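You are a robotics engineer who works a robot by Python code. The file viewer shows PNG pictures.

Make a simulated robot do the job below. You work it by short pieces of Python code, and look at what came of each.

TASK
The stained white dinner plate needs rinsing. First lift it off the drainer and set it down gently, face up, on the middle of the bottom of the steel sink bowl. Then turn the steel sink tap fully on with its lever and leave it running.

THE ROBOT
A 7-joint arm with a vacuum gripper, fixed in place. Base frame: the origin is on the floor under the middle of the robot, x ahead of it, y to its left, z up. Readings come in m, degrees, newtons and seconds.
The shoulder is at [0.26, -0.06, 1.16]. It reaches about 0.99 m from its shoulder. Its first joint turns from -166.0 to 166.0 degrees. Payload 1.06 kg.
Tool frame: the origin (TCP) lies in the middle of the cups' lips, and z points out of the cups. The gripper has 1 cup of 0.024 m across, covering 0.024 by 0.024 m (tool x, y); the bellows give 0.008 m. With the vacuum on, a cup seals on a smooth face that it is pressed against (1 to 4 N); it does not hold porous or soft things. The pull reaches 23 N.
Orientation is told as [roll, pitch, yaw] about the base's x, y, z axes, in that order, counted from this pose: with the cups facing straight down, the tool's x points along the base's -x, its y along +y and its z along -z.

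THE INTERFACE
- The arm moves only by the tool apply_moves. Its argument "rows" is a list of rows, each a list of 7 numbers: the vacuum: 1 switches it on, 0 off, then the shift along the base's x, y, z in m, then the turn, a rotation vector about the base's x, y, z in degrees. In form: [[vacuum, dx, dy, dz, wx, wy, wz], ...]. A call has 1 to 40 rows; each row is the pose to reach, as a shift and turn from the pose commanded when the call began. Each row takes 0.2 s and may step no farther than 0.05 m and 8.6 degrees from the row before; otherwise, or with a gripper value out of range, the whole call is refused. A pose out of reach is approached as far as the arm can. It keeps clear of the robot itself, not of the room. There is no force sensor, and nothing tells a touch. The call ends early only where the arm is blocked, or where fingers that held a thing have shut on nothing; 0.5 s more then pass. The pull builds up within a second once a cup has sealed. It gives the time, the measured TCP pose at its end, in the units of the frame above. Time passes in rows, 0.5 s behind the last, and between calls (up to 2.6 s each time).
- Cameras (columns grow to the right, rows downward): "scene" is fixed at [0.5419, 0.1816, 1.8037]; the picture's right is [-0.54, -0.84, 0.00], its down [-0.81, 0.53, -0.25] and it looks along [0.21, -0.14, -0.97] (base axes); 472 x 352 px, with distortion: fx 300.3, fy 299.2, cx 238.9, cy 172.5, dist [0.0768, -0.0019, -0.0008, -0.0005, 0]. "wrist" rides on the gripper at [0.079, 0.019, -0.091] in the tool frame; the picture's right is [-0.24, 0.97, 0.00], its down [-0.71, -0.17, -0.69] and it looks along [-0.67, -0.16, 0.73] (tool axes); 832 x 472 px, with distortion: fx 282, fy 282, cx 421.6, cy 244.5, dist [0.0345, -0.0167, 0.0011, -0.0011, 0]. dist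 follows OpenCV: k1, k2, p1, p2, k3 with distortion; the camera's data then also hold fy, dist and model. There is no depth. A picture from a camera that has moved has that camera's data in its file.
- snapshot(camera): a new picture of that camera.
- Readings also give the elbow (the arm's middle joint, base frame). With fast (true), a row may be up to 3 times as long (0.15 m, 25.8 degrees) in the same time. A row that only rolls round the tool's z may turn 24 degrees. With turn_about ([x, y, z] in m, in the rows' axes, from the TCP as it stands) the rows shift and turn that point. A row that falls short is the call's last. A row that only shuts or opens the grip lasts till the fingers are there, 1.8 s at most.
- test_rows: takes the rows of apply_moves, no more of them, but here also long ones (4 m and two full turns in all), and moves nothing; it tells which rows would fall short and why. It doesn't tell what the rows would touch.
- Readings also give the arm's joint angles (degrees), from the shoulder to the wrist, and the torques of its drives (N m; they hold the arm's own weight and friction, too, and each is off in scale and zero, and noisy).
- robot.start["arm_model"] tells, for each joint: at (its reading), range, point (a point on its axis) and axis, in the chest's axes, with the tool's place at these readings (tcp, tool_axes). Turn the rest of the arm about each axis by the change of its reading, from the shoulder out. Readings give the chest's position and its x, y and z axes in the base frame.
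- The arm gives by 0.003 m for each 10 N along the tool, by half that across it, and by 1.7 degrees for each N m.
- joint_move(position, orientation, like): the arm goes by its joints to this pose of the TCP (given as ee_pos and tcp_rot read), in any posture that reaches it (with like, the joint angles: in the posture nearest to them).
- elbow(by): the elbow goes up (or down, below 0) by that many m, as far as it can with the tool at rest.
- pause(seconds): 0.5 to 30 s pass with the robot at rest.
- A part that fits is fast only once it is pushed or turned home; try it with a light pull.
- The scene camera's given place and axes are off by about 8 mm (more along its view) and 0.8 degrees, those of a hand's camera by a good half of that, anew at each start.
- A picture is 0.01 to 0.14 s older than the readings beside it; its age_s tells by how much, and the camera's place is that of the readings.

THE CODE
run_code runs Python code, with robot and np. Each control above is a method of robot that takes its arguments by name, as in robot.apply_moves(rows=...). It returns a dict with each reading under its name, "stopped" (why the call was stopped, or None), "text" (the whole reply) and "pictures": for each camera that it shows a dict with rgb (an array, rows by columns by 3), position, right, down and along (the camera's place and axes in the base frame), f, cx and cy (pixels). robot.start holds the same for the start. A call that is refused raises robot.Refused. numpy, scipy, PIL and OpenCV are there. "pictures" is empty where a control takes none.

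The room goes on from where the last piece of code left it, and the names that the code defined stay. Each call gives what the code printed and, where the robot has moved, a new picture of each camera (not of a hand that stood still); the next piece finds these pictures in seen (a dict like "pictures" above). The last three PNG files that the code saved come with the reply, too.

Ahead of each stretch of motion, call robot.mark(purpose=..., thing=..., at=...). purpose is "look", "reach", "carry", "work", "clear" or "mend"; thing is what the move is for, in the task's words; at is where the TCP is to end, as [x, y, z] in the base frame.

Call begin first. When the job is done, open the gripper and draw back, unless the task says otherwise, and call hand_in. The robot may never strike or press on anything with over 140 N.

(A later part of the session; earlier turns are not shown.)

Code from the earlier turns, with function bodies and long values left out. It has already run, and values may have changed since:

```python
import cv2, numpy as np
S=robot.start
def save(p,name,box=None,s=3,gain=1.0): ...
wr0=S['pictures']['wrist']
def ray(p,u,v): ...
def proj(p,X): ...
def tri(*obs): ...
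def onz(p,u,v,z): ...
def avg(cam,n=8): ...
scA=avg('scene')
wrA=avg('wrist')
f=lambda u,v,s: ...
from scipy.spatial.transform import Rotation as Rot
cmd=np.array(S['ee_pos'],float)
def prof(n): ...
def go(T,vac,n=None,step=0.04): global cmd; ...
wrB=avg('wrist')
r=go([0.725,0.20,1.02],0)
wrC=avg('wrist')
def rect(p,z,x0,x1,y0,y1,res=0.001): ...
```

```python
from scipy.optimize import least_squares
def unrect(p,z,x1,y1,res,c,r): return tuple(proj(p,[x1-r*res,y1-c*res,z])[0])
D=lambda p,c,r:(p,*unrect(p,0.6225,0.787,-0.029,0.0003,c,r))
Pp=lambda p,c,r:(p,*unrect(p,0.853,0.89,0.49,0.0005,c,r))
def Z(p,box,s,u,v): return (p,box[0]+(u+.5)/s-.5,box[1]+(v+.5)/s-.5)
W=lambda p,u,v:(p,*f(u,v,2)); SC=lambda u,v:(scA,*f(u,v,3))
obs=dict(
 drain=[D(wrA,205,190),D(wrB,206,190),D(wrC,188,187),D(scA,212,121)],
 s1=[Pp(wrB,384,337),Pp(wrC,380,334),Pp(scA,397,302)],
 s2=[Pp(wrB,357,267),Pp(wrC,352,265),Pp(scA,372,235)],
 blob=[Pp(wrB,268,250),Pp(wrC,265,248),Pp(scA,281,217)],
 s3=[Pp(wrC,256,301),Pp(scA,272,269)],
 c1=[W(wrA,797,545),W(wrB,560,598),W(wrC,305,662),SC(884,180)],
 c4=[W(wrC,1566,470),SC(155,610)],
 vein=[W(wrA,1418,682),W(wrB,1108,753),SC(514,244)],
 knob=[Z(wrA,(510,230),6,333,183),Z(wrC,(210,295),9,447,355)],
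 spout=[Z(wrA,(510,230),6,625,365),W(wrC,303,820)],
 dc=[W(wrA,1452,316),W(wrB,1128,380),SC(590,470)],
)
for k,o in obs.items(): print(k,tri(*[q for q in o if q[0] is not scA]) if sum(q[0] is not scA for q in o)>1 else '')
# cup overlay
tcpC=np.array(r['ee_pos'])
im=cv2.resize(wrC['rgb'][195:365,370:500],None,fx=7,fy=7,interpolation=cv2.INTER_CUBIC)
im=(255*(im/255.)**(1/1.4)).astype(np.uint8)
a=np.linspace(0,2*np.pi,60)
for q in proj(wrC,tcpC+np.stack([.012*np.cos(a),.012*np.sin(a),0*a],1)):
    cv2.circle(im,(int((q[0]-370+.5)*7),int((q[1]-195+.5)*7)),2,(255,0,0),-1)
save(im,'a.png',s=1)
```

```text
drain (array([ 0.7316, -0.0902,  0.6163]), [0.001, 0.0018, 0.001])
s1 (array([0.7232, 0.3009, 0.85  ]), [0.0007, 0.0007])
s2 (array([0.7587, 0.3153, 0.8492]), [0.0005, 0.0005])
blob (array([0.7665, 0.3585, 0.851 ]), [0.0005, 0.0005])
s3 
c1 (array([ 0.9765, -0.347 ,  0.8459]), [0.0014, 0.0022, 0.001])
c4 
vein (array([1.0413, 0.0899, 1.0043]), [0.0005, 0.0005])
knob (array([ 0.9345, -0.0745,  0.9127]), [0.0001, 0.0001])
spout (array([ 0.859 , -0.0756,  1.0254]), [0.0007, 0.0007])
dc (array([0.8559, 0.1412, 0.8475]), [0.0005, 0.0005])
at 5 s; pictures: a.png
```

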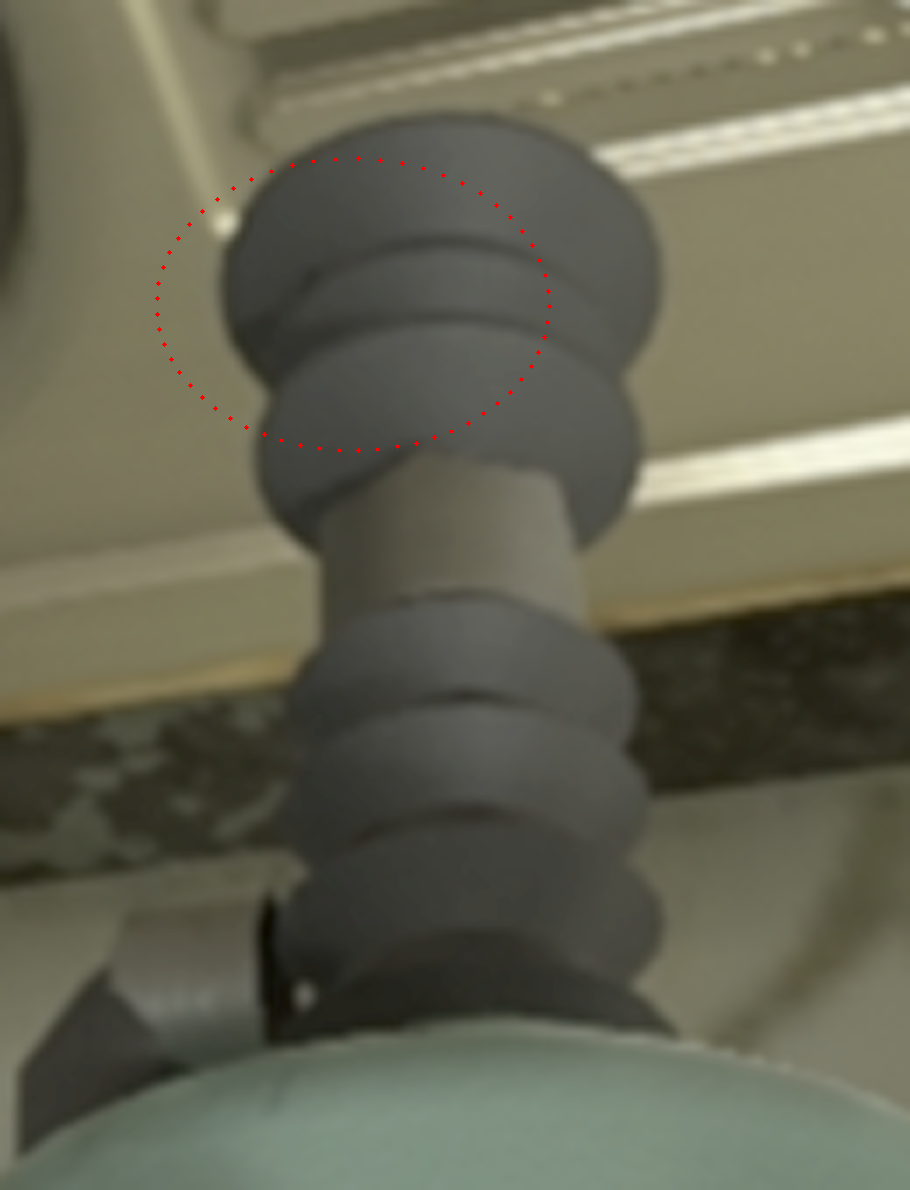

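```python
from scipy.ndimage import map_coordinates, gaussian_filter
def edge_pts(p,pts,nrm,w=3,sign=0):
    g=gaussian_filter(p['rgb'].astype(float),(0.6,0.6,0));out=[]
    t=np.arange(-w,w+.01,.1)
    for q,n in zip(pts,nrm):
        v=np.stack([map_coordinates(g[...,c],[q[1]+t*n[1],q[0]+t*n[0]],order=3) for c in range(3)],1)
        d=np.linalg.norm(np.gradient(v,axis=0),axis=1);i=d.argmax();out.append(q+t[i]*n)
    return np.array(out)
a=np.radians(np.linspace(-5,185,20));c0=np.array([370+442/7-.5,195+280/7-.5])
pts=c0+np.stack([31.3*np.cos(a),-24*np.sin(a)],1);nr=np.stack([np.cos(a),-np.sin(a)],1)
mix=dict(wrC);mix['rgb']=np.max([wrA['rgb'],wrB['rgb'],wrC['rgb']],0)
lip=edge_pts(mix,pts,nr,2)
def corr(p,e):
    q=dict(p);B=np.stack([p['right'],p['down'],p['along']],1)
    q['position']=p['position']+B@e[:3];B2=B@Rot.from_rotvec(e[3:6]).as_matrix()
    q['right'],q['down'],q['along']=B2.T;return q
def BA(obs,rs=0.0004,verbose=True):
    keys=list(obs);X0=np.concatenate([tri(*obs[k])[0] for k in keys])
    def res(x):
        ew,es,rad=x[:6],x[6:12],x[12];R=[ew/[.004,.004,.007,.007,.007,.007],es/[.007,.007,.012,.014,.014,.014],[(rad-.012)/rs]]
        cc={}
        for i,k in enumerate(keys):
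            for p,u,v in obs[k]:
                if id(p) not in cc: cc[id(p)]=corr(p,es if p['rgb'].shape[1]==472 else ew)
                R.append((proj(cc[id(p)],x[13+3*i:16+3*i])[0]-[u,v])/0.7)
        q=corr(wrC,ew)
        R.append([(np.linalg.norm((onz(q,u,v,tcpC[2])-tcpC)[:2])-rad)/0.0004 for u,v in lip])
        return np.concatenate(R)
    s=least_squares(res,np.r_[np.zeros(12),.012,X0],loss='soft_l1',x_scale=0.01)
    sd=np.sqrt(np.diag(np.linalg.inv(s.jac.T@s.jac)))
    print('cost',s.cost,'ew',s.x[:6].round(4),sd[:6].round(4),'es',s.x[6:12].round(4),'rad',s.x[12])
    P={k:s.x[13+3*i:16+3*i] for i,k in enumerate(keys)}
    if verbose:
        for k in keys: print(' ',k,P[k].round(4))
    return s.x[:6],s.x[6:12],P
ew,es,P=BA(obs,0.002)
ew,es,P=BA(obs,0.0002)
```

```text
cost 8.904040379586412 ew [-0.0049  0.0012  0.0074 -0.0006 -0.0017  0.0027] [0.0005 0.0008 0.0086 0.0063 0.0034 0.0014] es [ 0.0001  0.0043 -0.0082 -0.0066  0.0068  0.0073] rad 0.012684680153524789
  drain [ 0.7364 -0.0962  0.6116]
  s1 [0.7286 0.2944 0.8459]
  s2 [0.764  0.3086 0.8451]
  blob [0.7722 0.3523 0.8463]
  s3 [0.7461 0.3576 0.8449]
  c1 [ 0.9798 -0.3539  0.8412]
  c4 [0.9788 0.5924 0.844 ]
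  vein [1.0491 0.0833 0.9993]
  knob [ 0.9389 -0.0818  0.9084]
  spout [ 0.8634 -0.0829  1.0211]
  dc [0.8623 0.1352 0.8421]
cost 9.122973191317522 ew [-0.0047  0.001   0.0132 -0.0009 -0.0017  0.0027] [0.0004 0.0007 0.0023 0.0063 0.0034 0.0015] es [-0.0003  0.0033 -0.0034 -0.0052  0.0058  0.0076] rad 0.01202531523158001
  drain [ 0.7403 -0.0969  0.6073]
  s1 [0.7325 0.2937 0.8415]
  s2 [0.7679 0.3079 0.8407]
  blob [0.7761 0.3516 0.8419]
  s3 [0.75   0.357  0.8404]
  c1 [ 0.9836 -0.3547  0.8369]
  c4 [0.983  0.5922 0.8394]
  vein [1.0529 0.0825 0.995 ]
  knob [ 0.9428 -0.0825  0.9041]
  spout [ 0.8672 -0.0836  1.0169]
  dc [0.8661 0.1344 0.8378]
at 5 s; pictures: none, as the robot has not moved
```

```python
ew,es,P=BA(obs,0.0005,False)
cw=lambda p:corr(p,ew); cs=lambda p:corr(p,es)
def circ(c,r,a): return np.array(c)+np.stack([r*np.cos(a),r*np.sin(a),0*a],1)
def fitrim(views,x0,ws=(6,3,2),draw=True,mask=None):
    x=np.array(x0,float)
    for w in ws:
        E=[]
        for p in views:
            a=np.linspace(0,2*np.pi,120,endpoint=False);C=circ(x[:3],x[3],a)
            Q=C-p['position'];cosv=Q@p['along']/np.linalg.norm(Q,axis=1)
            uv=proj(p,C);t=proj(p,circ(x[:3],x[3],a+.01))-uv;n=np.stack([t[:,1],-t[:,0]],1);n/=np.linalg.norm(n,axis=1)[:,None]
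            H,Wd=p['rgb'].shape[:2];ok=(uv[:,0]>8)&(uv[:,0]<Wd-8)&(uv[:,1]>8)&(uv[:,1]<H-8)&(cosv>.45)
            if Wd>500: ok&=~(((uv[:,0]>365)&(uv[:,0]<475)&(uv[:,1]>203))|((uv[:,0]>310)&(uv[:,0]<555)&(uv[:,1]>330)))
            E.append(edge_pts(p,uv[ok],n[ok],w if Wd>500 else 2))
        def res(x): return np.concatenate([[np.linalg.norm(onz(p,u,v,x[2])[:2]-x[:2])-x[3] for u,v in e] for p,e in zip(views,E)])/0.0007
        s=least_squares(res,x,loss='cauchy',x_scale=.01);x=s.x
    print('rim',x.round(4),np.median(abs(s.fun))*.0007);return x,E
x,E=fitrim([cw(wrB),cw(wrC),cs(scA)],[0.739,0.342,0.863,0.125])
print(P)
im=rect(cs(scA),0.84,0.48,1.08,-0.39,0.21,0.001);im2=rect(cs(scA),0.615,0.48,1.08,-0.39,0.21,0.001)
im3=rect(cw(wrA),0.615,0.48,1.08,-0.39,0.21,0.001);im4=rect(cw(wrB),0.615,0.48,1.08,-0.39,0.21,0.001)
for i in (im,im2,im3,im4): cv2.circle(i,(int((0.21-P['drain'][1])*1000),int((1.08-P['drain'][0])*1000)),125,(255,0,0),1)
save(np.vstack([np.hstack([im,im2]),np.hstack([im3,im4])]),'a.png',s=1,gain=1.4)
```

```text
cost 9.085602341859497 ew [-0.0047  0.0011  0.0121 -0.0008 -0.0017  0.0027] [0.0004 0.0007 0.0045 0.0063 0.0034 0.0015] es [-0.0003  0.0035 -0.0042 -0.0055  0.006   0.0076] rad 0.012143663331553995
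rim [0.7367 0.3421 0.8606 0.1265] 0.0007116390971476232
{'drain': array([ 0.73958059, -0.0967686 ,  0.60807546]), 's1': array([0.73176086, 0.29386293, 0.84228829]), 's2': array([0.76716502, 0.30807079, 0.84149402]), 'blob': array([0.77539889, 0.35170559, 0.8427005 ]), 's3': array([0.74933766, 0.35714988, 0.84118211]), 'c1': array([ 0.9829407 , -0.35455639,  0.83768522]), 'c4': array([0.98223294, 0.59221248, 0.84026168]), 'vein': array([1.05222167, 0.08266993, 0.99578613]), 'knob': array([ 0.94208463, -0.08233601,  0.90490508]), 'spout': array([ 0.86647192, -0.08351919,  1.01763188]), 'dc': array([0.86545418, 0.13457135, 0.83860944])}
at 5 s; pictures: a.png
```

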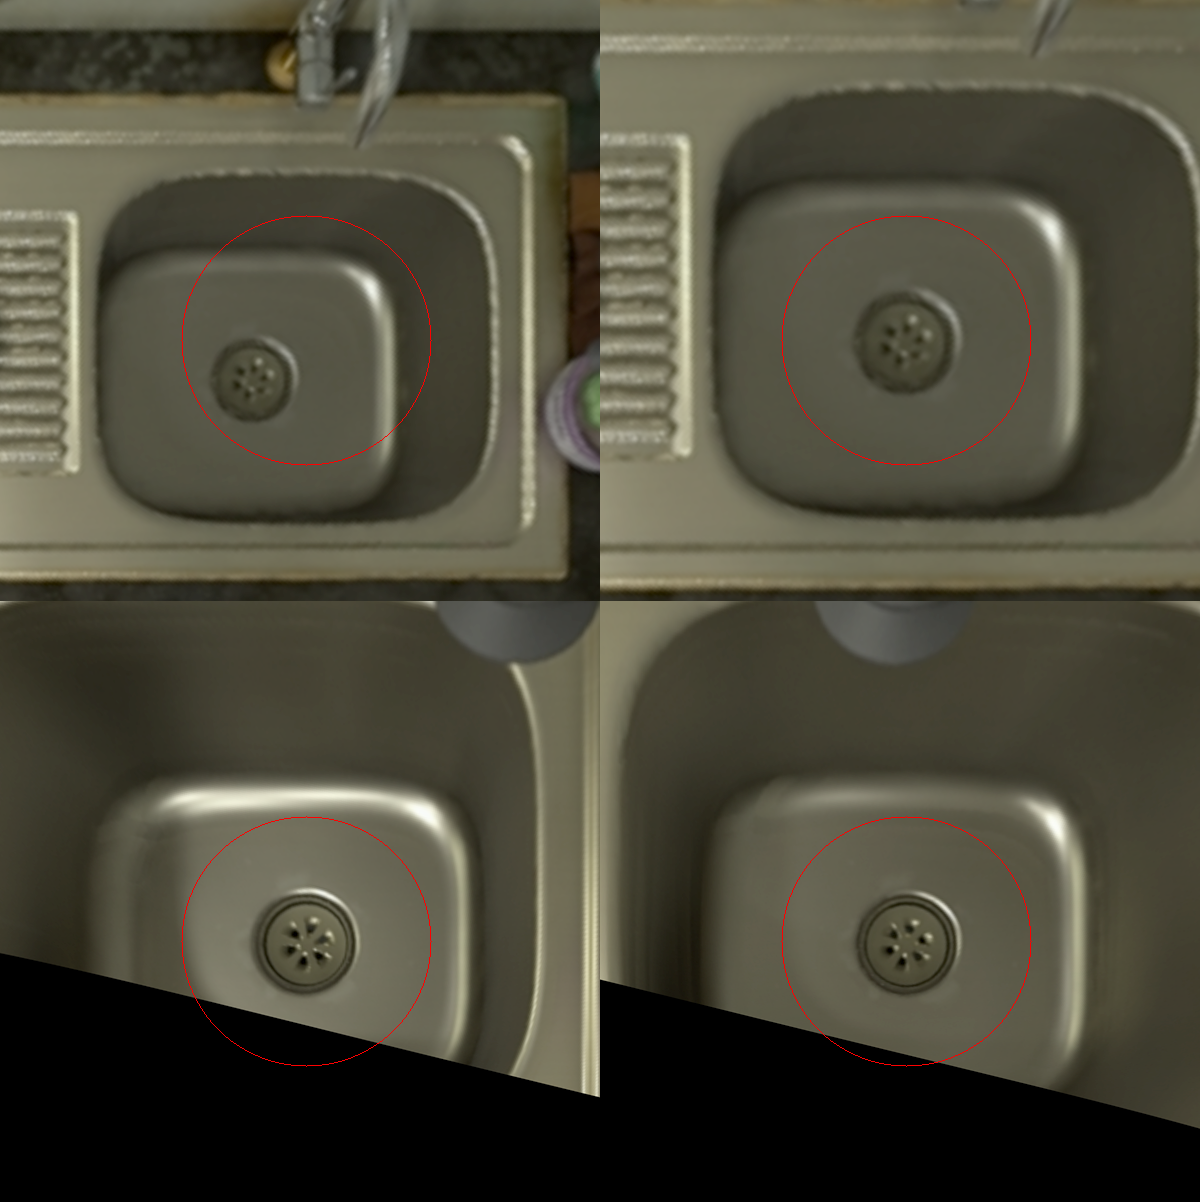

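```python
def path(pts,vac,step=0.04,n=None):
    """smooth Bezier from cmd through control points"""
    global cmd
    from math import comb
    Cp=np.vstack([cmd,pts]);m=len(Cp)-1;t=np.linspace(0,1,400)[:,None]
    B=sum(comb(m,i)*t**i*(1-t)**(m-i)*Cp[i] for i in range(m+1))
    L=np.r_[0,np.cumsum(np.linalg.norm(np.diff(B,axis=0),axis=1))]
    if n is None: n=int(np.ceil(L[-1]*np.pi/2/step))
    Q=np.stack([np.interp(prof(n)*L[-1],L,B[:,k]) for k in range(3)],1)
    r=robot.apply_moves(rows=[[vac,*(q-cmd).tolist(),0,0,0] for q in Q])
    cmd=Q[-1].copy() if not r['stopped'] else np.array(r['ee_pos'])
    print(r['text']);return r
robot.mark(purpose='reach',thing='stained white dinner plate',at=[0.737,0.342,0.838])
r=path([[0.738,0.341,0.98],[0.738,0.341,0.875]],0)
wrD=avg('wrist');scD=avg('scene');rD=r
save(wrD,'a.png',s=2)
save(np.hstack([rect(cw(p),0.842,0.64,0.84,0.24,0.44,0.0003) for p in (wrC,wrD)]),'b.png',s=1,gain=0.8)
```

```text
t: 7.4
ee_pos: [0.7349, 0.3415, 0.8776]
tcp_rot: [0.0, 0.1, 0.0]
joint angles: [-42.6, 56.9, 5.7, 88.2, -8.1, 35.3, 52.4]
joint torques: [-0.45, -27.42, 0.33, -5.17, -0.24, -0.1, -0.08]
elbow: [0.5292, 0.1913, 1.3538]
joints allow a turn about the tool's z of: [160.0, -270.0]
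chest position: [0.2617, 0.0006, 1.1598]
chest axes: [[1.0, 0.0001, -0.0012], [-0.0001, 1.0, -0.0006], [0.0012, 0.0006, 1.0]]
at 7 s; pictures: scene, wrist, a.png, b.png
```

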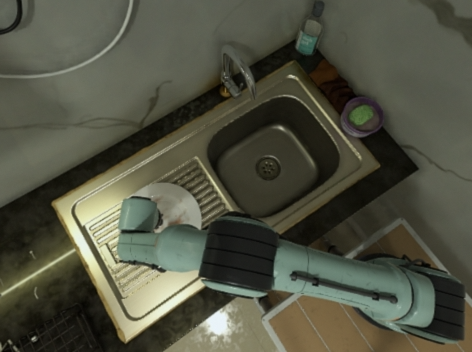

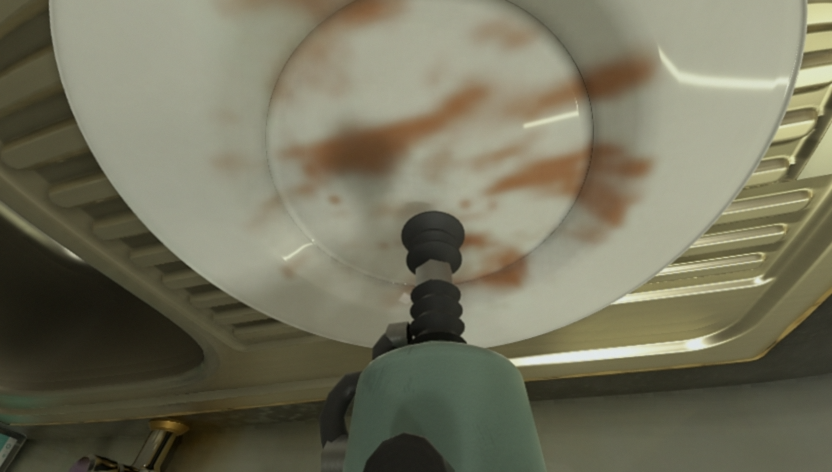

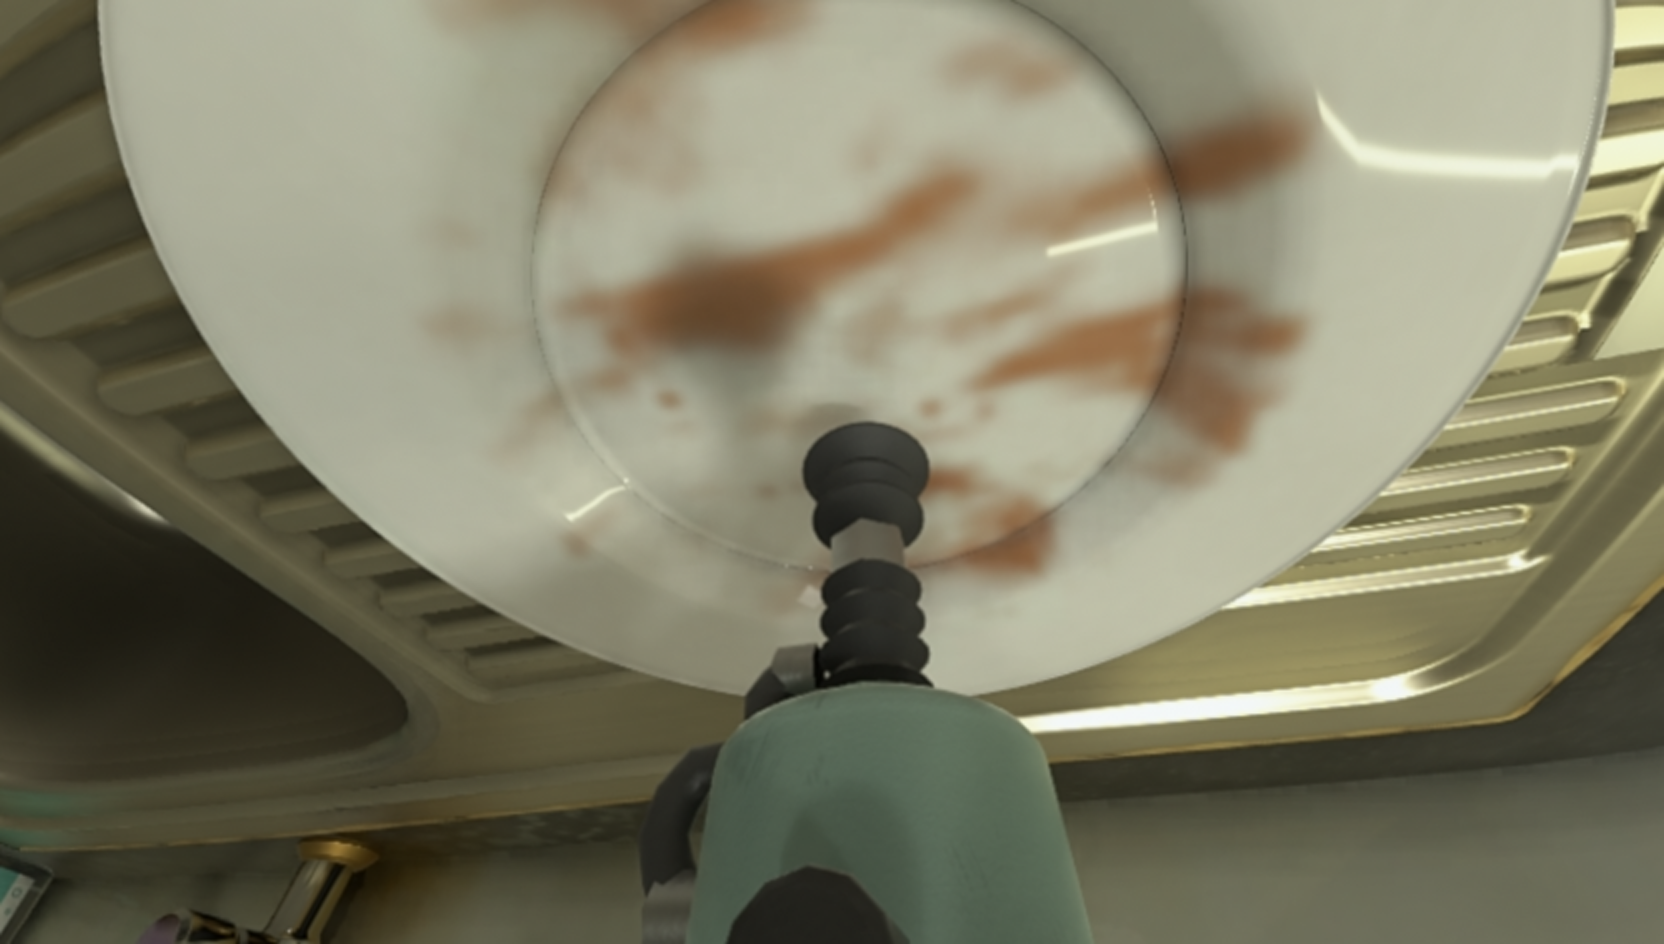

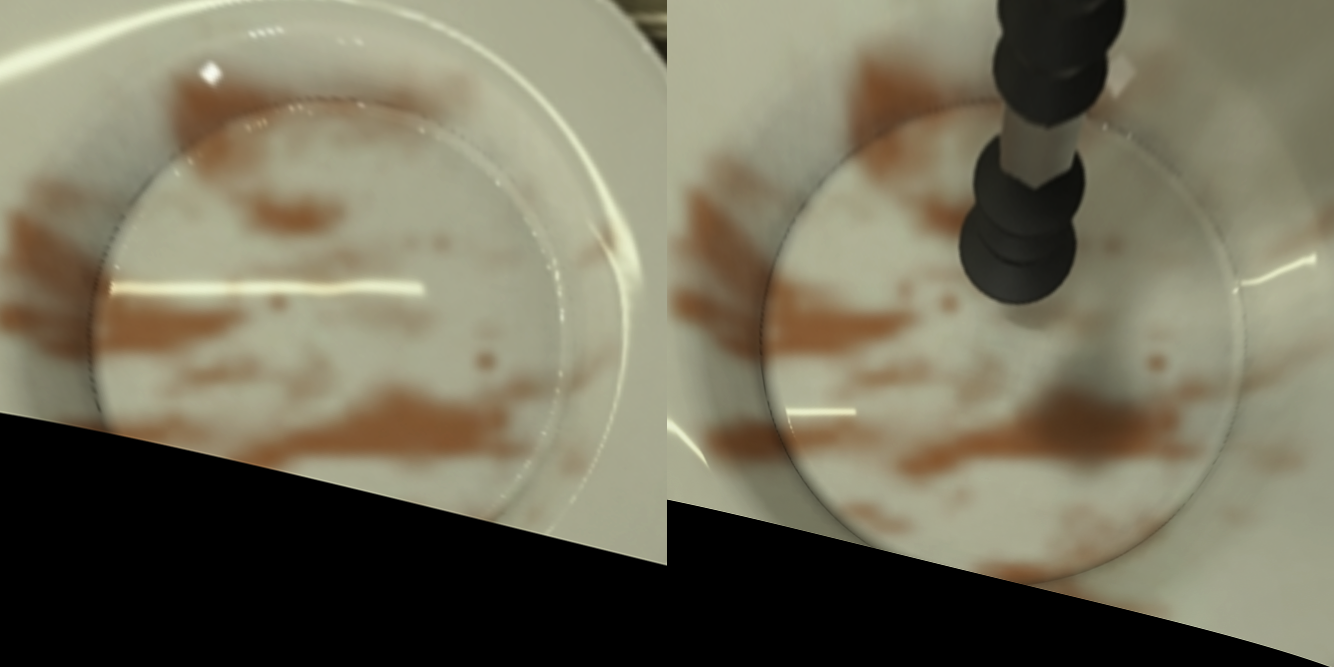

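```python
U=lambda p,c,r:(p,*unrect(cw(p),0.842,0.84,0.44,0.0003,c,r))
obs['s1'][1]=U(wrC,486,361);obs['s1'].append(U(wrD,1157-667,362))
obs['s2'][1]=U(wrC,441,243);obs['s2'].append(U(wrD,1112-667,245))
obs['s3'][0]=U(wrC,279,302);obs['s3'].append(U(wrD,949-667,302))
obs['c4'].append(W(wrD,1522,718))
a=np.radians(np.linspace(-5,185,20))
lip=edge_pts(wrD,pts,nr,2)
ew,es,P=BA(obs,0.0005)
xr,E=fitrim([cw(wrB),cw(wrC),cw(wrD),cs(scA)],[0.737,0.341,0.8606,0.1265])
```

```text
cost 9.156120674604816 ew [-0.0049  0.0014  0.0118  0.0028 -0.0007  0.0025] [0.0003 0.0005 0.0046 0.0039 0.0024 0.0013] es [-0.0001  0.0031 -0.0028 -0.0069  0.0062  0.0068] rad 0.012180041740095874
  drain [ 0.7378 -0.0959  0.6081]
  s1 [0.7302 0.2939 0.8435]
  s2 [0.7652 0.3072 0.8433]
  blob [0.7738 0.3515 0.8438]
  s3 [0.7476 0.3555 0.8442]
  c1 [ 0.9824 -0.3541  0.8362]
  c4 [0.9796 0.5913 0.8414]
  vein [1.0507 0.083  0.9953]
  knob [ 0.9413 -0.0816  0.9042]
  spout [ 0.8661 -0.0829  1.0171]
  dc [0.8637 0.1348 0.8391]
rim [0.7358 0.3409 0.8617 0.1253] 0.000662234654965288
at 7 s; pictures: none, as the robot has not moved
```

```python
d=np.array([0.739,0.340,0.837])-cmd
rows=[[int(i>=3),*(d*s).tolist(),0,0,0] for i,s in enumerate(prof(6))]
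r=robot.apply_moves(rows=rows+[rows[-1]]*2);cmd=cmd+d;print(r['text']);rE=r
wrE=avg('wrist')
save(wrE,'a.png',box=(300,150,570,400),s=4,gain=1.3)
```

```text
t: 9.1
ee_pos: [0.737, 0.34, 0.8413]
tcp_rot: [0.0, 0.1, 0.0]
joint angles: [-42.8, 60.8, 5.3, 86.6, -8.4, 33.0, 52.5]
joint torques: [-1.48, -8.28, 2.38, 0.99, 0.58, -0.19, -0.05]
elbow: [0.5367, 0.2022, 1.3275]
joints allow a turn about the tool's z of: [160.0, -270.0]
chest position: [0.2605, 0.0002, 1.1595]
chest axes: [[1.0, 0.0, -0.0006], [0.0, 1.0, -0.0001], [0.0006, 0.0001, 1.0]]
at 9 s; pictures: scene, wrist, a.png
```

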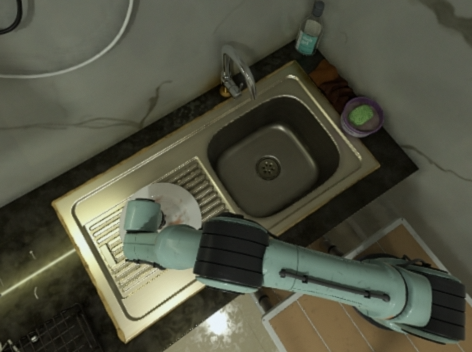

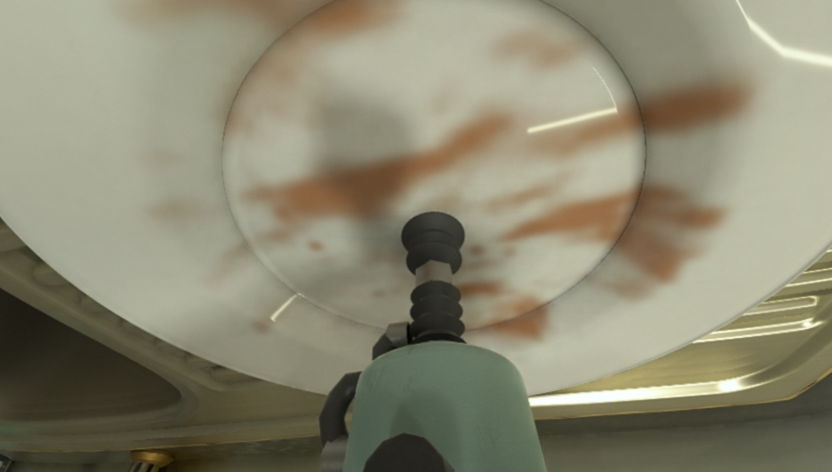

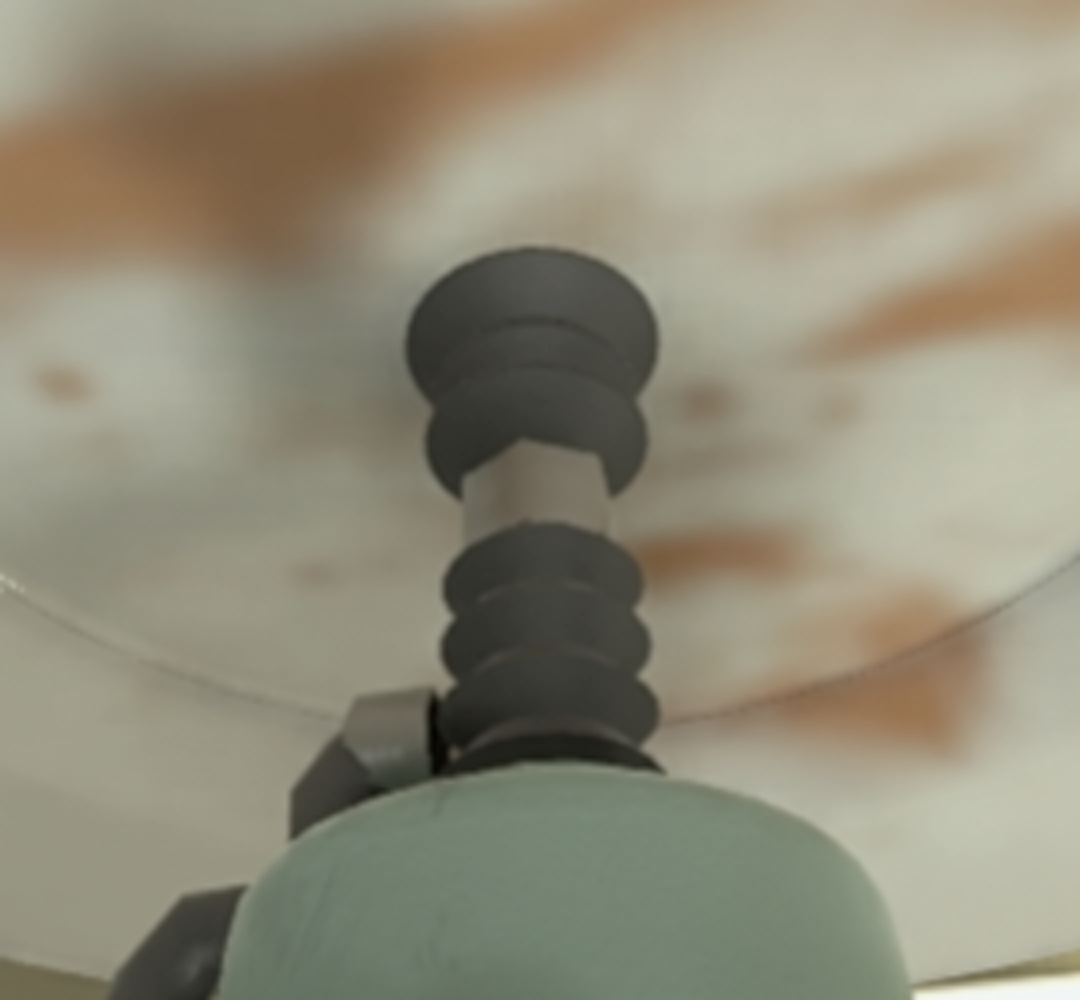

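```python
bx=(300,150)
oE=dict(s1=Z(wrE,bx,4,63,384),s2=Z(wrE,bx,4,312,573),s3=Z(wrE,bx,4,707,402),c4=(wrE,789,398))
def res(t):
    q=cw(wrE);q['position']=q['position']+t
    return np.concatenate([proj(q,P[k])[0]-o[1:] for k,o in oE.items()])
s=least_squares(res,np.zeros(3),x_scale=.01);print('true minus read',s.x.round(4),s.fun.round(1))
robot.mark(purpose='carry',thing='stained white dinner plate',at=[0.736,-0.091,0.62])
r=go([0.739,0.340,0.90],1,n=6);rF=r
wrF=avg('wrist');scF=avg('scene')
```

```text
true minus read [-0.0018  0.0004  0.0006] [ 0.8  0.5 -0.2 -0.3 -1.6  1.   2.1 -2.6]
t: 10.8
ee_pos: [0.736, 0.3406, 0.9027]
tcp_rot: [-0.1, 0.2, 0.0]
joint angles: [-42.5, 54.4, 5.7, 88.6, -7.5, 37.5, 51.8]
joint torques: [-0.44, -16.34, 1.06, -1.42, 0.23, -0.1, -0.11]
elbow: [0.5205, 0.1838, 1.3681]
joints allow a turn about the tool's z of: [160.0, -260.0]
chest position: [0.2609, 0.0005, 1.1594]
chest axes: [[1.0, 0.0, -0.0009], [0.0, 1.0, -0.0004], [0.0009, 0.0004, 1.0]]
at 11 s; pictures: scene, wrist
```

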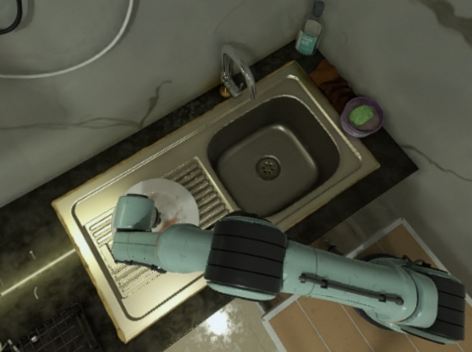

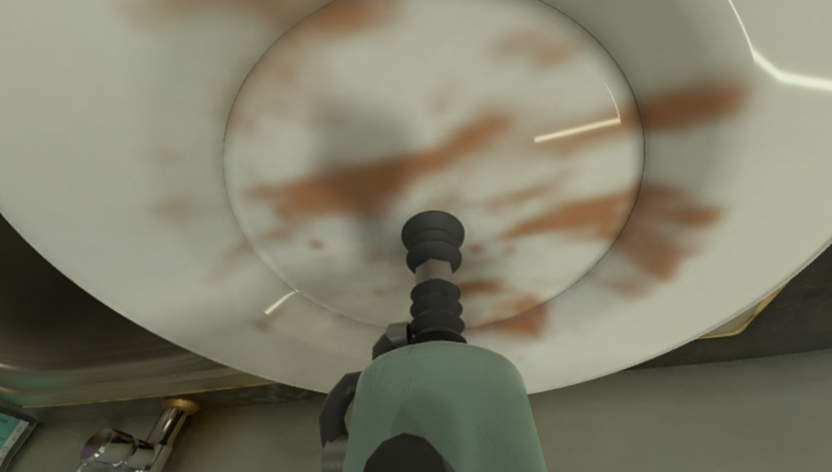

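```python
for z in (0.610,0.618):
    save(np.hstack([rect(p,z,0.668,0.808,-0.163,-0.023,0.00035) for p in (cw(wrA),cw(wrB),cw(wrC),cs(scA))]),'z%d.png'%(z*1000),s=1,gain=1.5)
def darkring(p,z=0.612):
    im=rect(p,z,0.668,0.808,-0.163,-0.023,0.00035).astype(float).mean(2)
    a=np.linspace(0,2*np.pi,90,endpoint=False)
    from scipy.optimize import minimize
    g=gaussian_filter(im,2)-gaussian_filter(im,7)
    F=lambda x:map_coordinates(g,[x[1]+x[2]*np.sin(a),x[0]+x[2]*np.cos(a)],order=1).mean()
    s=min((minimize(F,[c,200,118],method='Nelder-Mead') for c in (195,205,215)),key=lambda s:s.fun)
    print(s.x.round(1),s.fun);return unrect(p,z,0.808,-0.023,0.00035,*s.x[:2])
o=[(p,*darkring(p)) for p in (cw(wrA),cw(wrB),cw(wrC))]
print(tri(*o),tri(*o[:2]),tri(*o[1:]))
print(robot.test_rows(rows=[[1,0,-0.431,0.01,0,0,0],[1,0,-0.431,-0.29,0,0,0]])['text'])
```

```text
[203.  205.5 118.3] -12.751619687089446
[209.  207.3 118.6] -10.854191860429685
[219.2 201.7 122. ] -4.934021876571284
(array([ 0.735 , -0.0953,  0.6183]), [0.0005, 0.0008, 0.0013]) (array([ 0.7345, -0.0952,  0.6175]), [0.0002, 0.0002]) (array([ 0.7352, -0.095 ,  0.6189]), [0.0011, 0.0011])
every row is in reach
at 11 s; pictures: scene, wrist, z610.png, z618.png
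```

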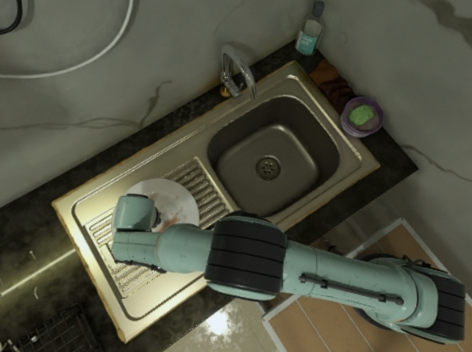

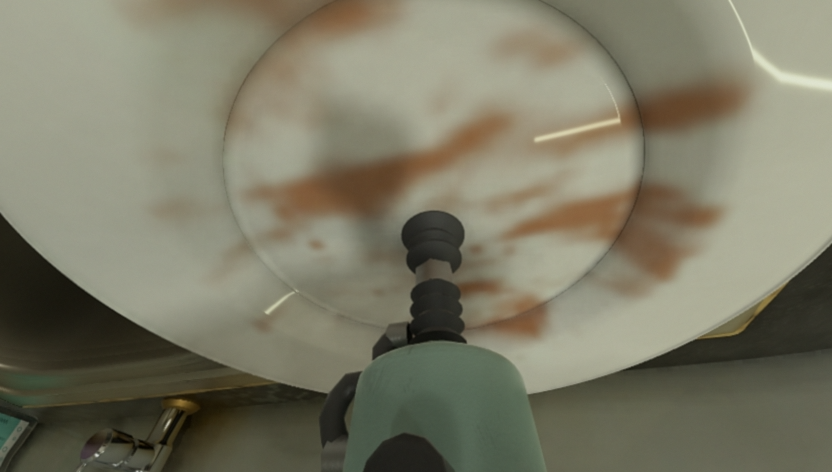

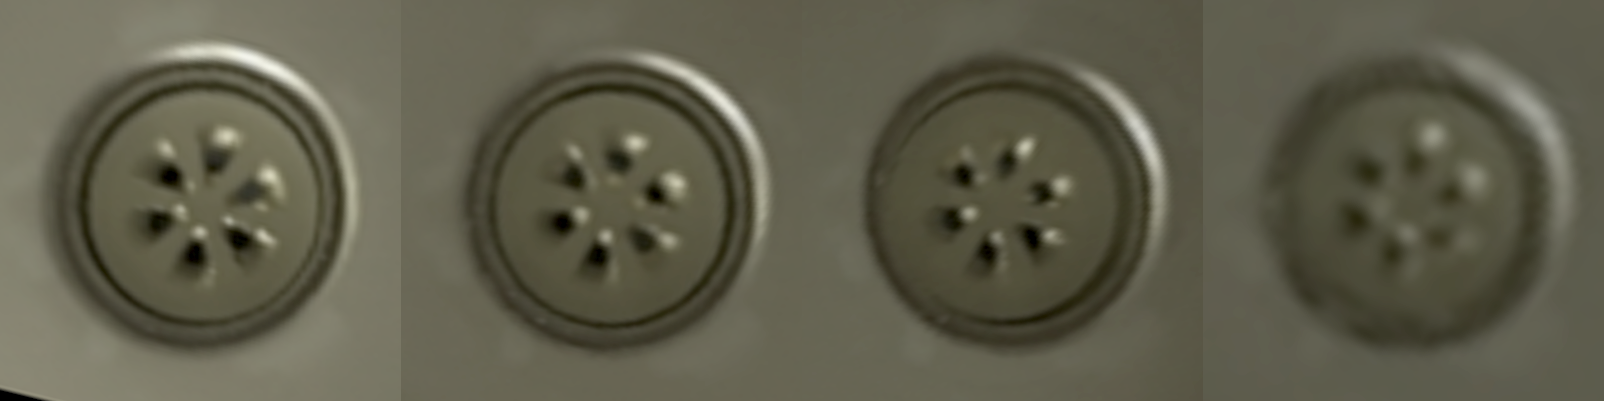

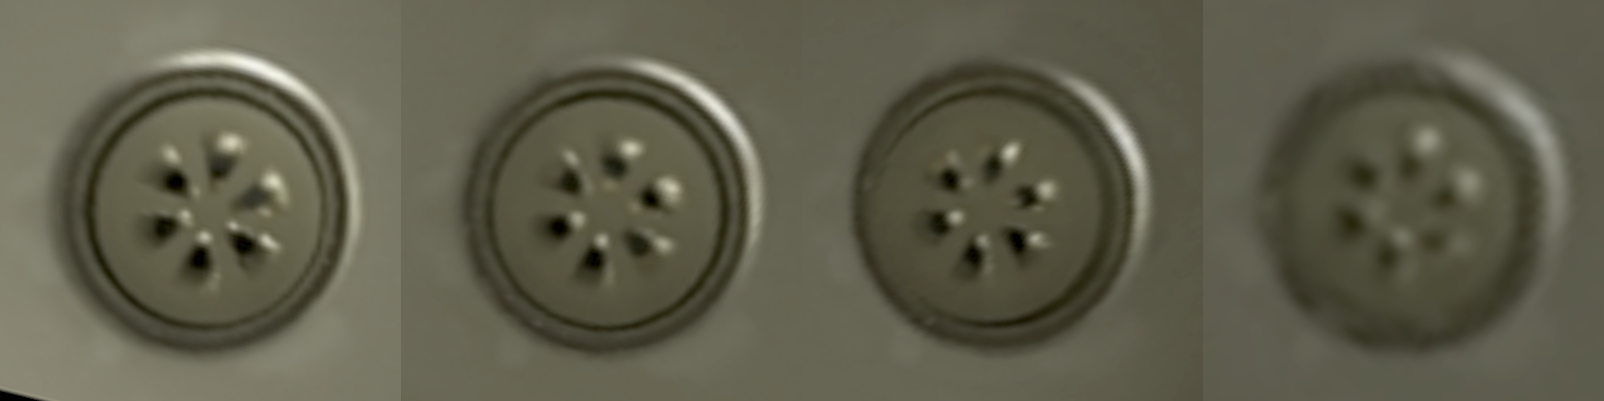

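```python
def follow(B,vac,n):
    global cmd
    L=np.r_[0,np.cumsum(np.linalg.norm(np.diff(B,axis=0),axis=1))]
    Q=np.stack([np.interp(prof(n)*L[-1],L,B[:,k]) for k in range(3)],1)
    r=robot.apply_moves(rows=[[vac,*(q-cmd).tolist(),0,0,0] for q in Q])
    cmd=Q[-1].copy() if not r['stopped'] else np.array(r['ee_pos'])
    print(r['text']);return r
t=np.linspace(0,1,50)[:,None]
A_=np.array([0.738,0.0,0.903]);C_=np.array([0.738,-0.092,0.903]);B_=np.array([0.738,-0.092,0.81])
B=np.vstack([cmd,(1-t)**2*A_+2*t*(1-t)*C_+t*t*B_,[0.738,-0.092,0.646]])
r=follow(B,1,26);rG=r
wrG=avg('wrist');scG=avg('scene')
```

```text
t: 16.4
ee_pos: [0.7351, -0.0926, 0.647]
tcp_rot: [0.0, 0.2, 0.0]
joint angles: [-4.0, 77.3, 0.2, 101.8, -12.7, 1.1, 16.7]
joint torques: [-0.44, -17.16, 0.54, -0.16, 0.09, -0.01, -0.07]
elbow: [0.6715, -0.0306, 1.2114]
joints allow a turn about the tool's z of: [230.0, -280.0]
chest position: [0.261, 0.0, 1.1593]
chest axes: [[1.0, 0.0, -0.0011], [0.0, 1.0, 0.0001], [0.0011, -0.0001, 1.0]]
at 16 s; pictures: scene, wrist
```

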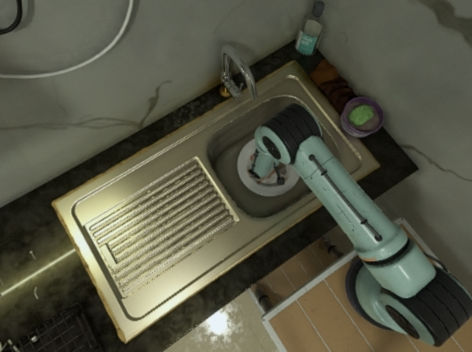

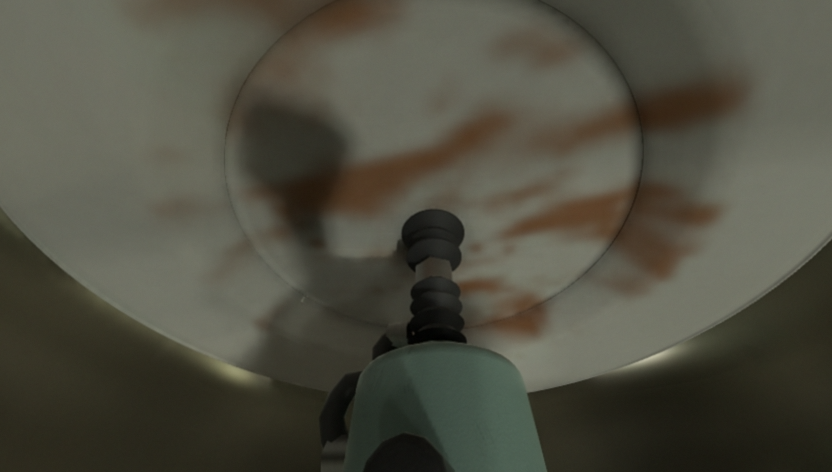

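```python
r=go([0.738,-0.092,0.626],1,n=6);rH=r
wrH=avg('wrist')
save(np.hstack([p['rgb'][190:350,380:490] for p in (wrD,wrE,wrF,wrG,wrH)]),'a.png',s=3,gain=1.5)
```

```text
t: 17.8
ee_pos: [0.7353, -0.0924, 0.6284]
tcp_rot: [0.0, 0.2, 0.0]
joint angles: [-4.1, 79.9, 0.1, 99.5, -12.8, 0.8, 16.9]
joint torques: [-0.63, -16.68, 0.82, -0.55, 0.06, 0.06, -0.03]
elbow: [0.675, -0.0299, 1.1934]
joints allow a turn about the tool's z of: [220.0, -280.0]
chest position: [0.261, 0.0, 1.1593]
chest axes: [[1.0, 0.0, -0.0011], [0.0, 1.0, 0.0001], [0.0011, -0.0001, 1.0]]
at 18 s; pictures: scene, wrist, a.png
```

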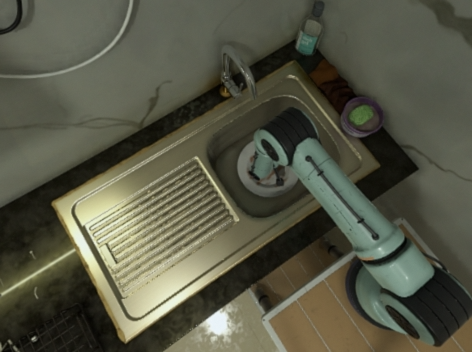

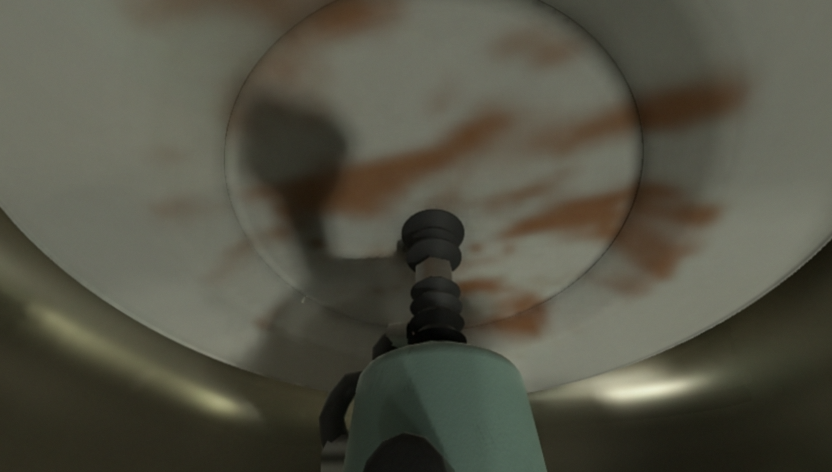

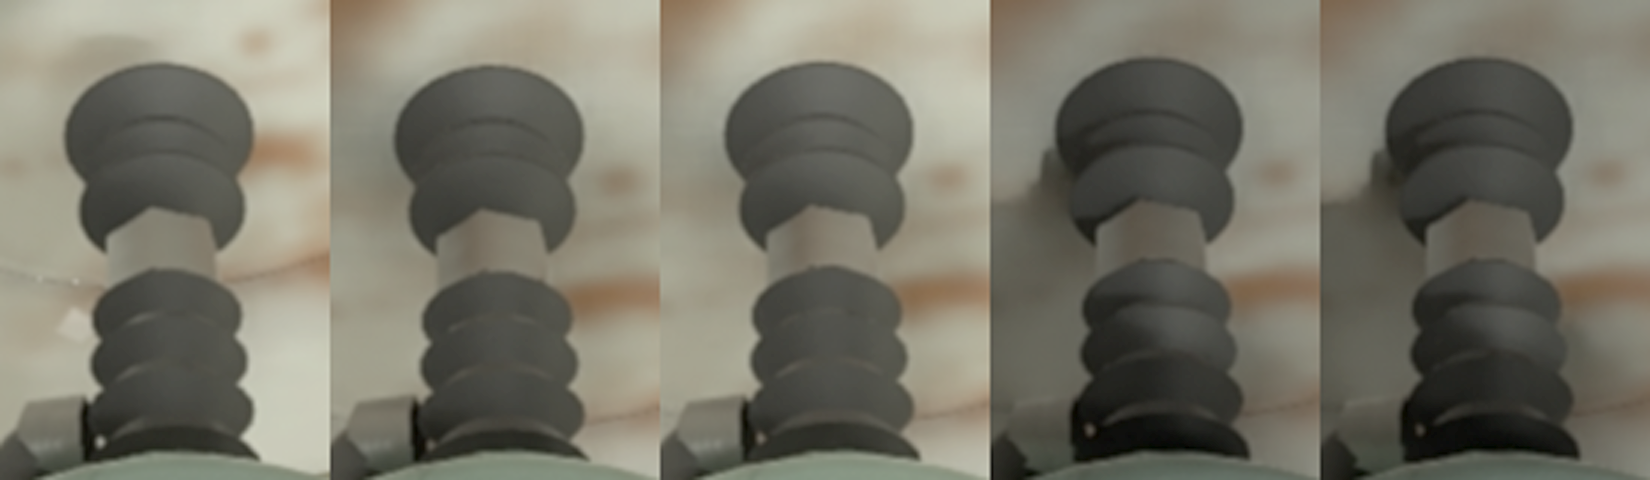

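```python
for z in (0.620,0.615,0.610):
    r=go([0.738,-0.092,z],1,n=3)
    if r['stopped'] or r['joint torques'][1]>-15.3 or r['ee_pos'][2]-z>0.0036: break
rI=r;wrI=avg('wrist')
save(np.hstack([p['rgb'][190:350,380:490] for p in (wrD,wrE,wrG,wrH,wrI)]),'a.png',s=3,gain=1.5)
```

```text
t: 18.6
ee_pos: [0.7354, -0.0924, 0.6256]
tcp_rot: [-0.1, 0.1, 0.0]
joint angles: [-4.1, 80.2, 0.1, 99.3, -12.7, 0.6, 16.9]
joint torques: [-0.9, -11.6, 2.54, -0.89, 0.01, -0.35, -0.04]
elbow: [0.6745, -0.0301, 1.1928]
joints allow a turn about the tool's z of: [220.0, -280.0]
chest position: [0.2606, 0.0, 1.1594]
chest axes: [[1.0, 0.0, -0.0007], [0.0, 1.0, 0.0001], [0.0007, -0.0001, 1.0]]
at 19 s; pictures: scene, wrist, a.png
```

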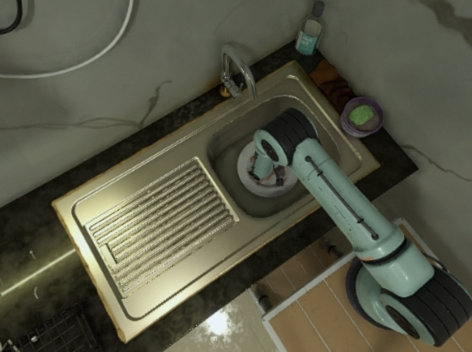

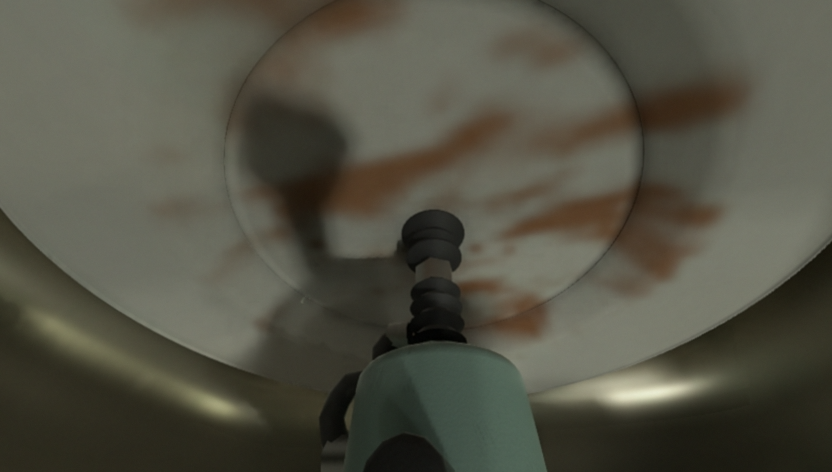

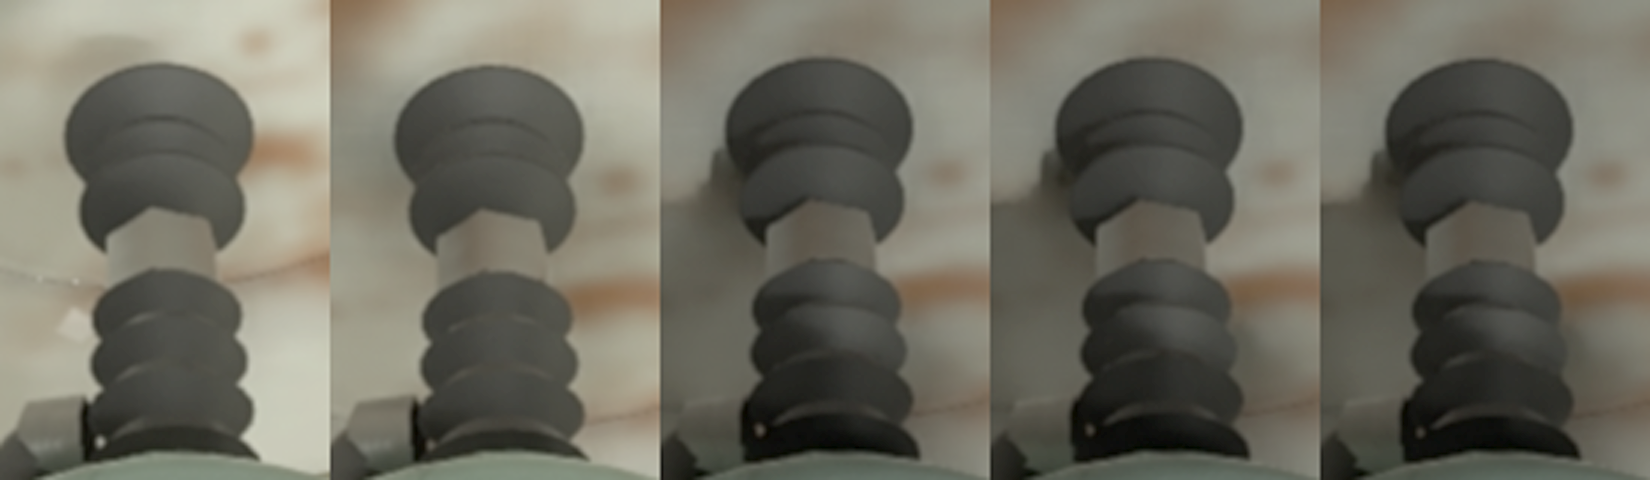

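```python
A,Bv,Cv,Sv=cw(wrA),cw(wrB),cw(wrC),cs(scA)
zc=lambda u,v:Z(Cv,(210,295),9,u,v); za=lambda u,v:Z(A,(510,230),6,u,v); zs=lambda u,v:Z(Sv,(200,30),10,u,v)
def ony(p,u,v,y):
    o,d=ray(p,u,v);return (o+d*(y-o[1])/d[1]).round(4)
def onx(p,u,v,x):
    o,d=ray(p,u,v);return (o+d*(x-o[0])/d[0]).round(4)
print('tip',tri(zc(190,780),zs(420,537)))
print('knob',tri(zc(447,355),za(333,183)))
print('base',tri(zc(840,235),za(240,195),zs(255,615)))
print('collar',tri(zc(625,820),za(360,485)))
for n,q in dict(tip=(190,780),root=(395,480),k1=(545,270),k2=(370,450),kb=(690,410),kb2=(535,560)).items(): print(n,ony(*zc(*q),-0.082))
X=tri(zc(190,780),zs(420,537))[0];print('tip in A',(proj(A,X)[0]-[510,230]+.5)*6)
save(wrA['rgb'][::-1,::-1],'a.png',box=(832-600,472-330,832-525,472-245),s=12,gain=1.3)
save(wrF['rgb'][::-1,::-1],'b.png',box=(832-220,0,832-60,90),s=8,gain=1.5)
# side view of the tap on plane y=-0.082
def recty(p,y,x0,x1,z0,z1,res):
    Zz,Xx=np.meshgrid(np.arange(z1,z0,-res),np.arange(x0,x1,res),indexing='ij')
    uv=proj(p,np.stack([Xx.ravel(),np.full(Xx.size,y),Zz.ravel()],1)).reshape(*Xx.shape,2).astype(np.float32)
    return cv2.remap(p['rgb'],uv[...,0],uv[...,1],cv2.INTER_CUBIC)
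save(np.hstack([recty(p,-0.082,0.82,1.07,0.82,1.2,0.0005) for p in (A,Cv,Sv)]),'c.png',s=1,gain=1.3)
```

```text
tip (array([ 0.9492, -0.1008,  0.9594]), [0.0006, 0.0006])
knob (array([ 0.9414, -0.0817,  0.9042]), [0.0006, 0.0006])
base (array([ 1.0131, -0.0778,  0.8413]), [0.0015, 0.0021, 0.0023])
collar (array([ 1.0148, -0.0824,  0.943 ]), [0.0001, 0.0001])
tip [ 0.9323 -0.082   0.968 ]
root [ 0.9423 -0.082   0.9226]
k1 [ 0.9522 -0.082   0.8828]
k2 [ 0.9358 -0.082   0.9213]
kb [ 0.9948 -0.082   0.8845]
kb2 [ 0.9745 -0.082   0.9197]
tip in A [332.27580711 395.66963258]
at 19 s; pictures: a.png, b.png, c.png
```

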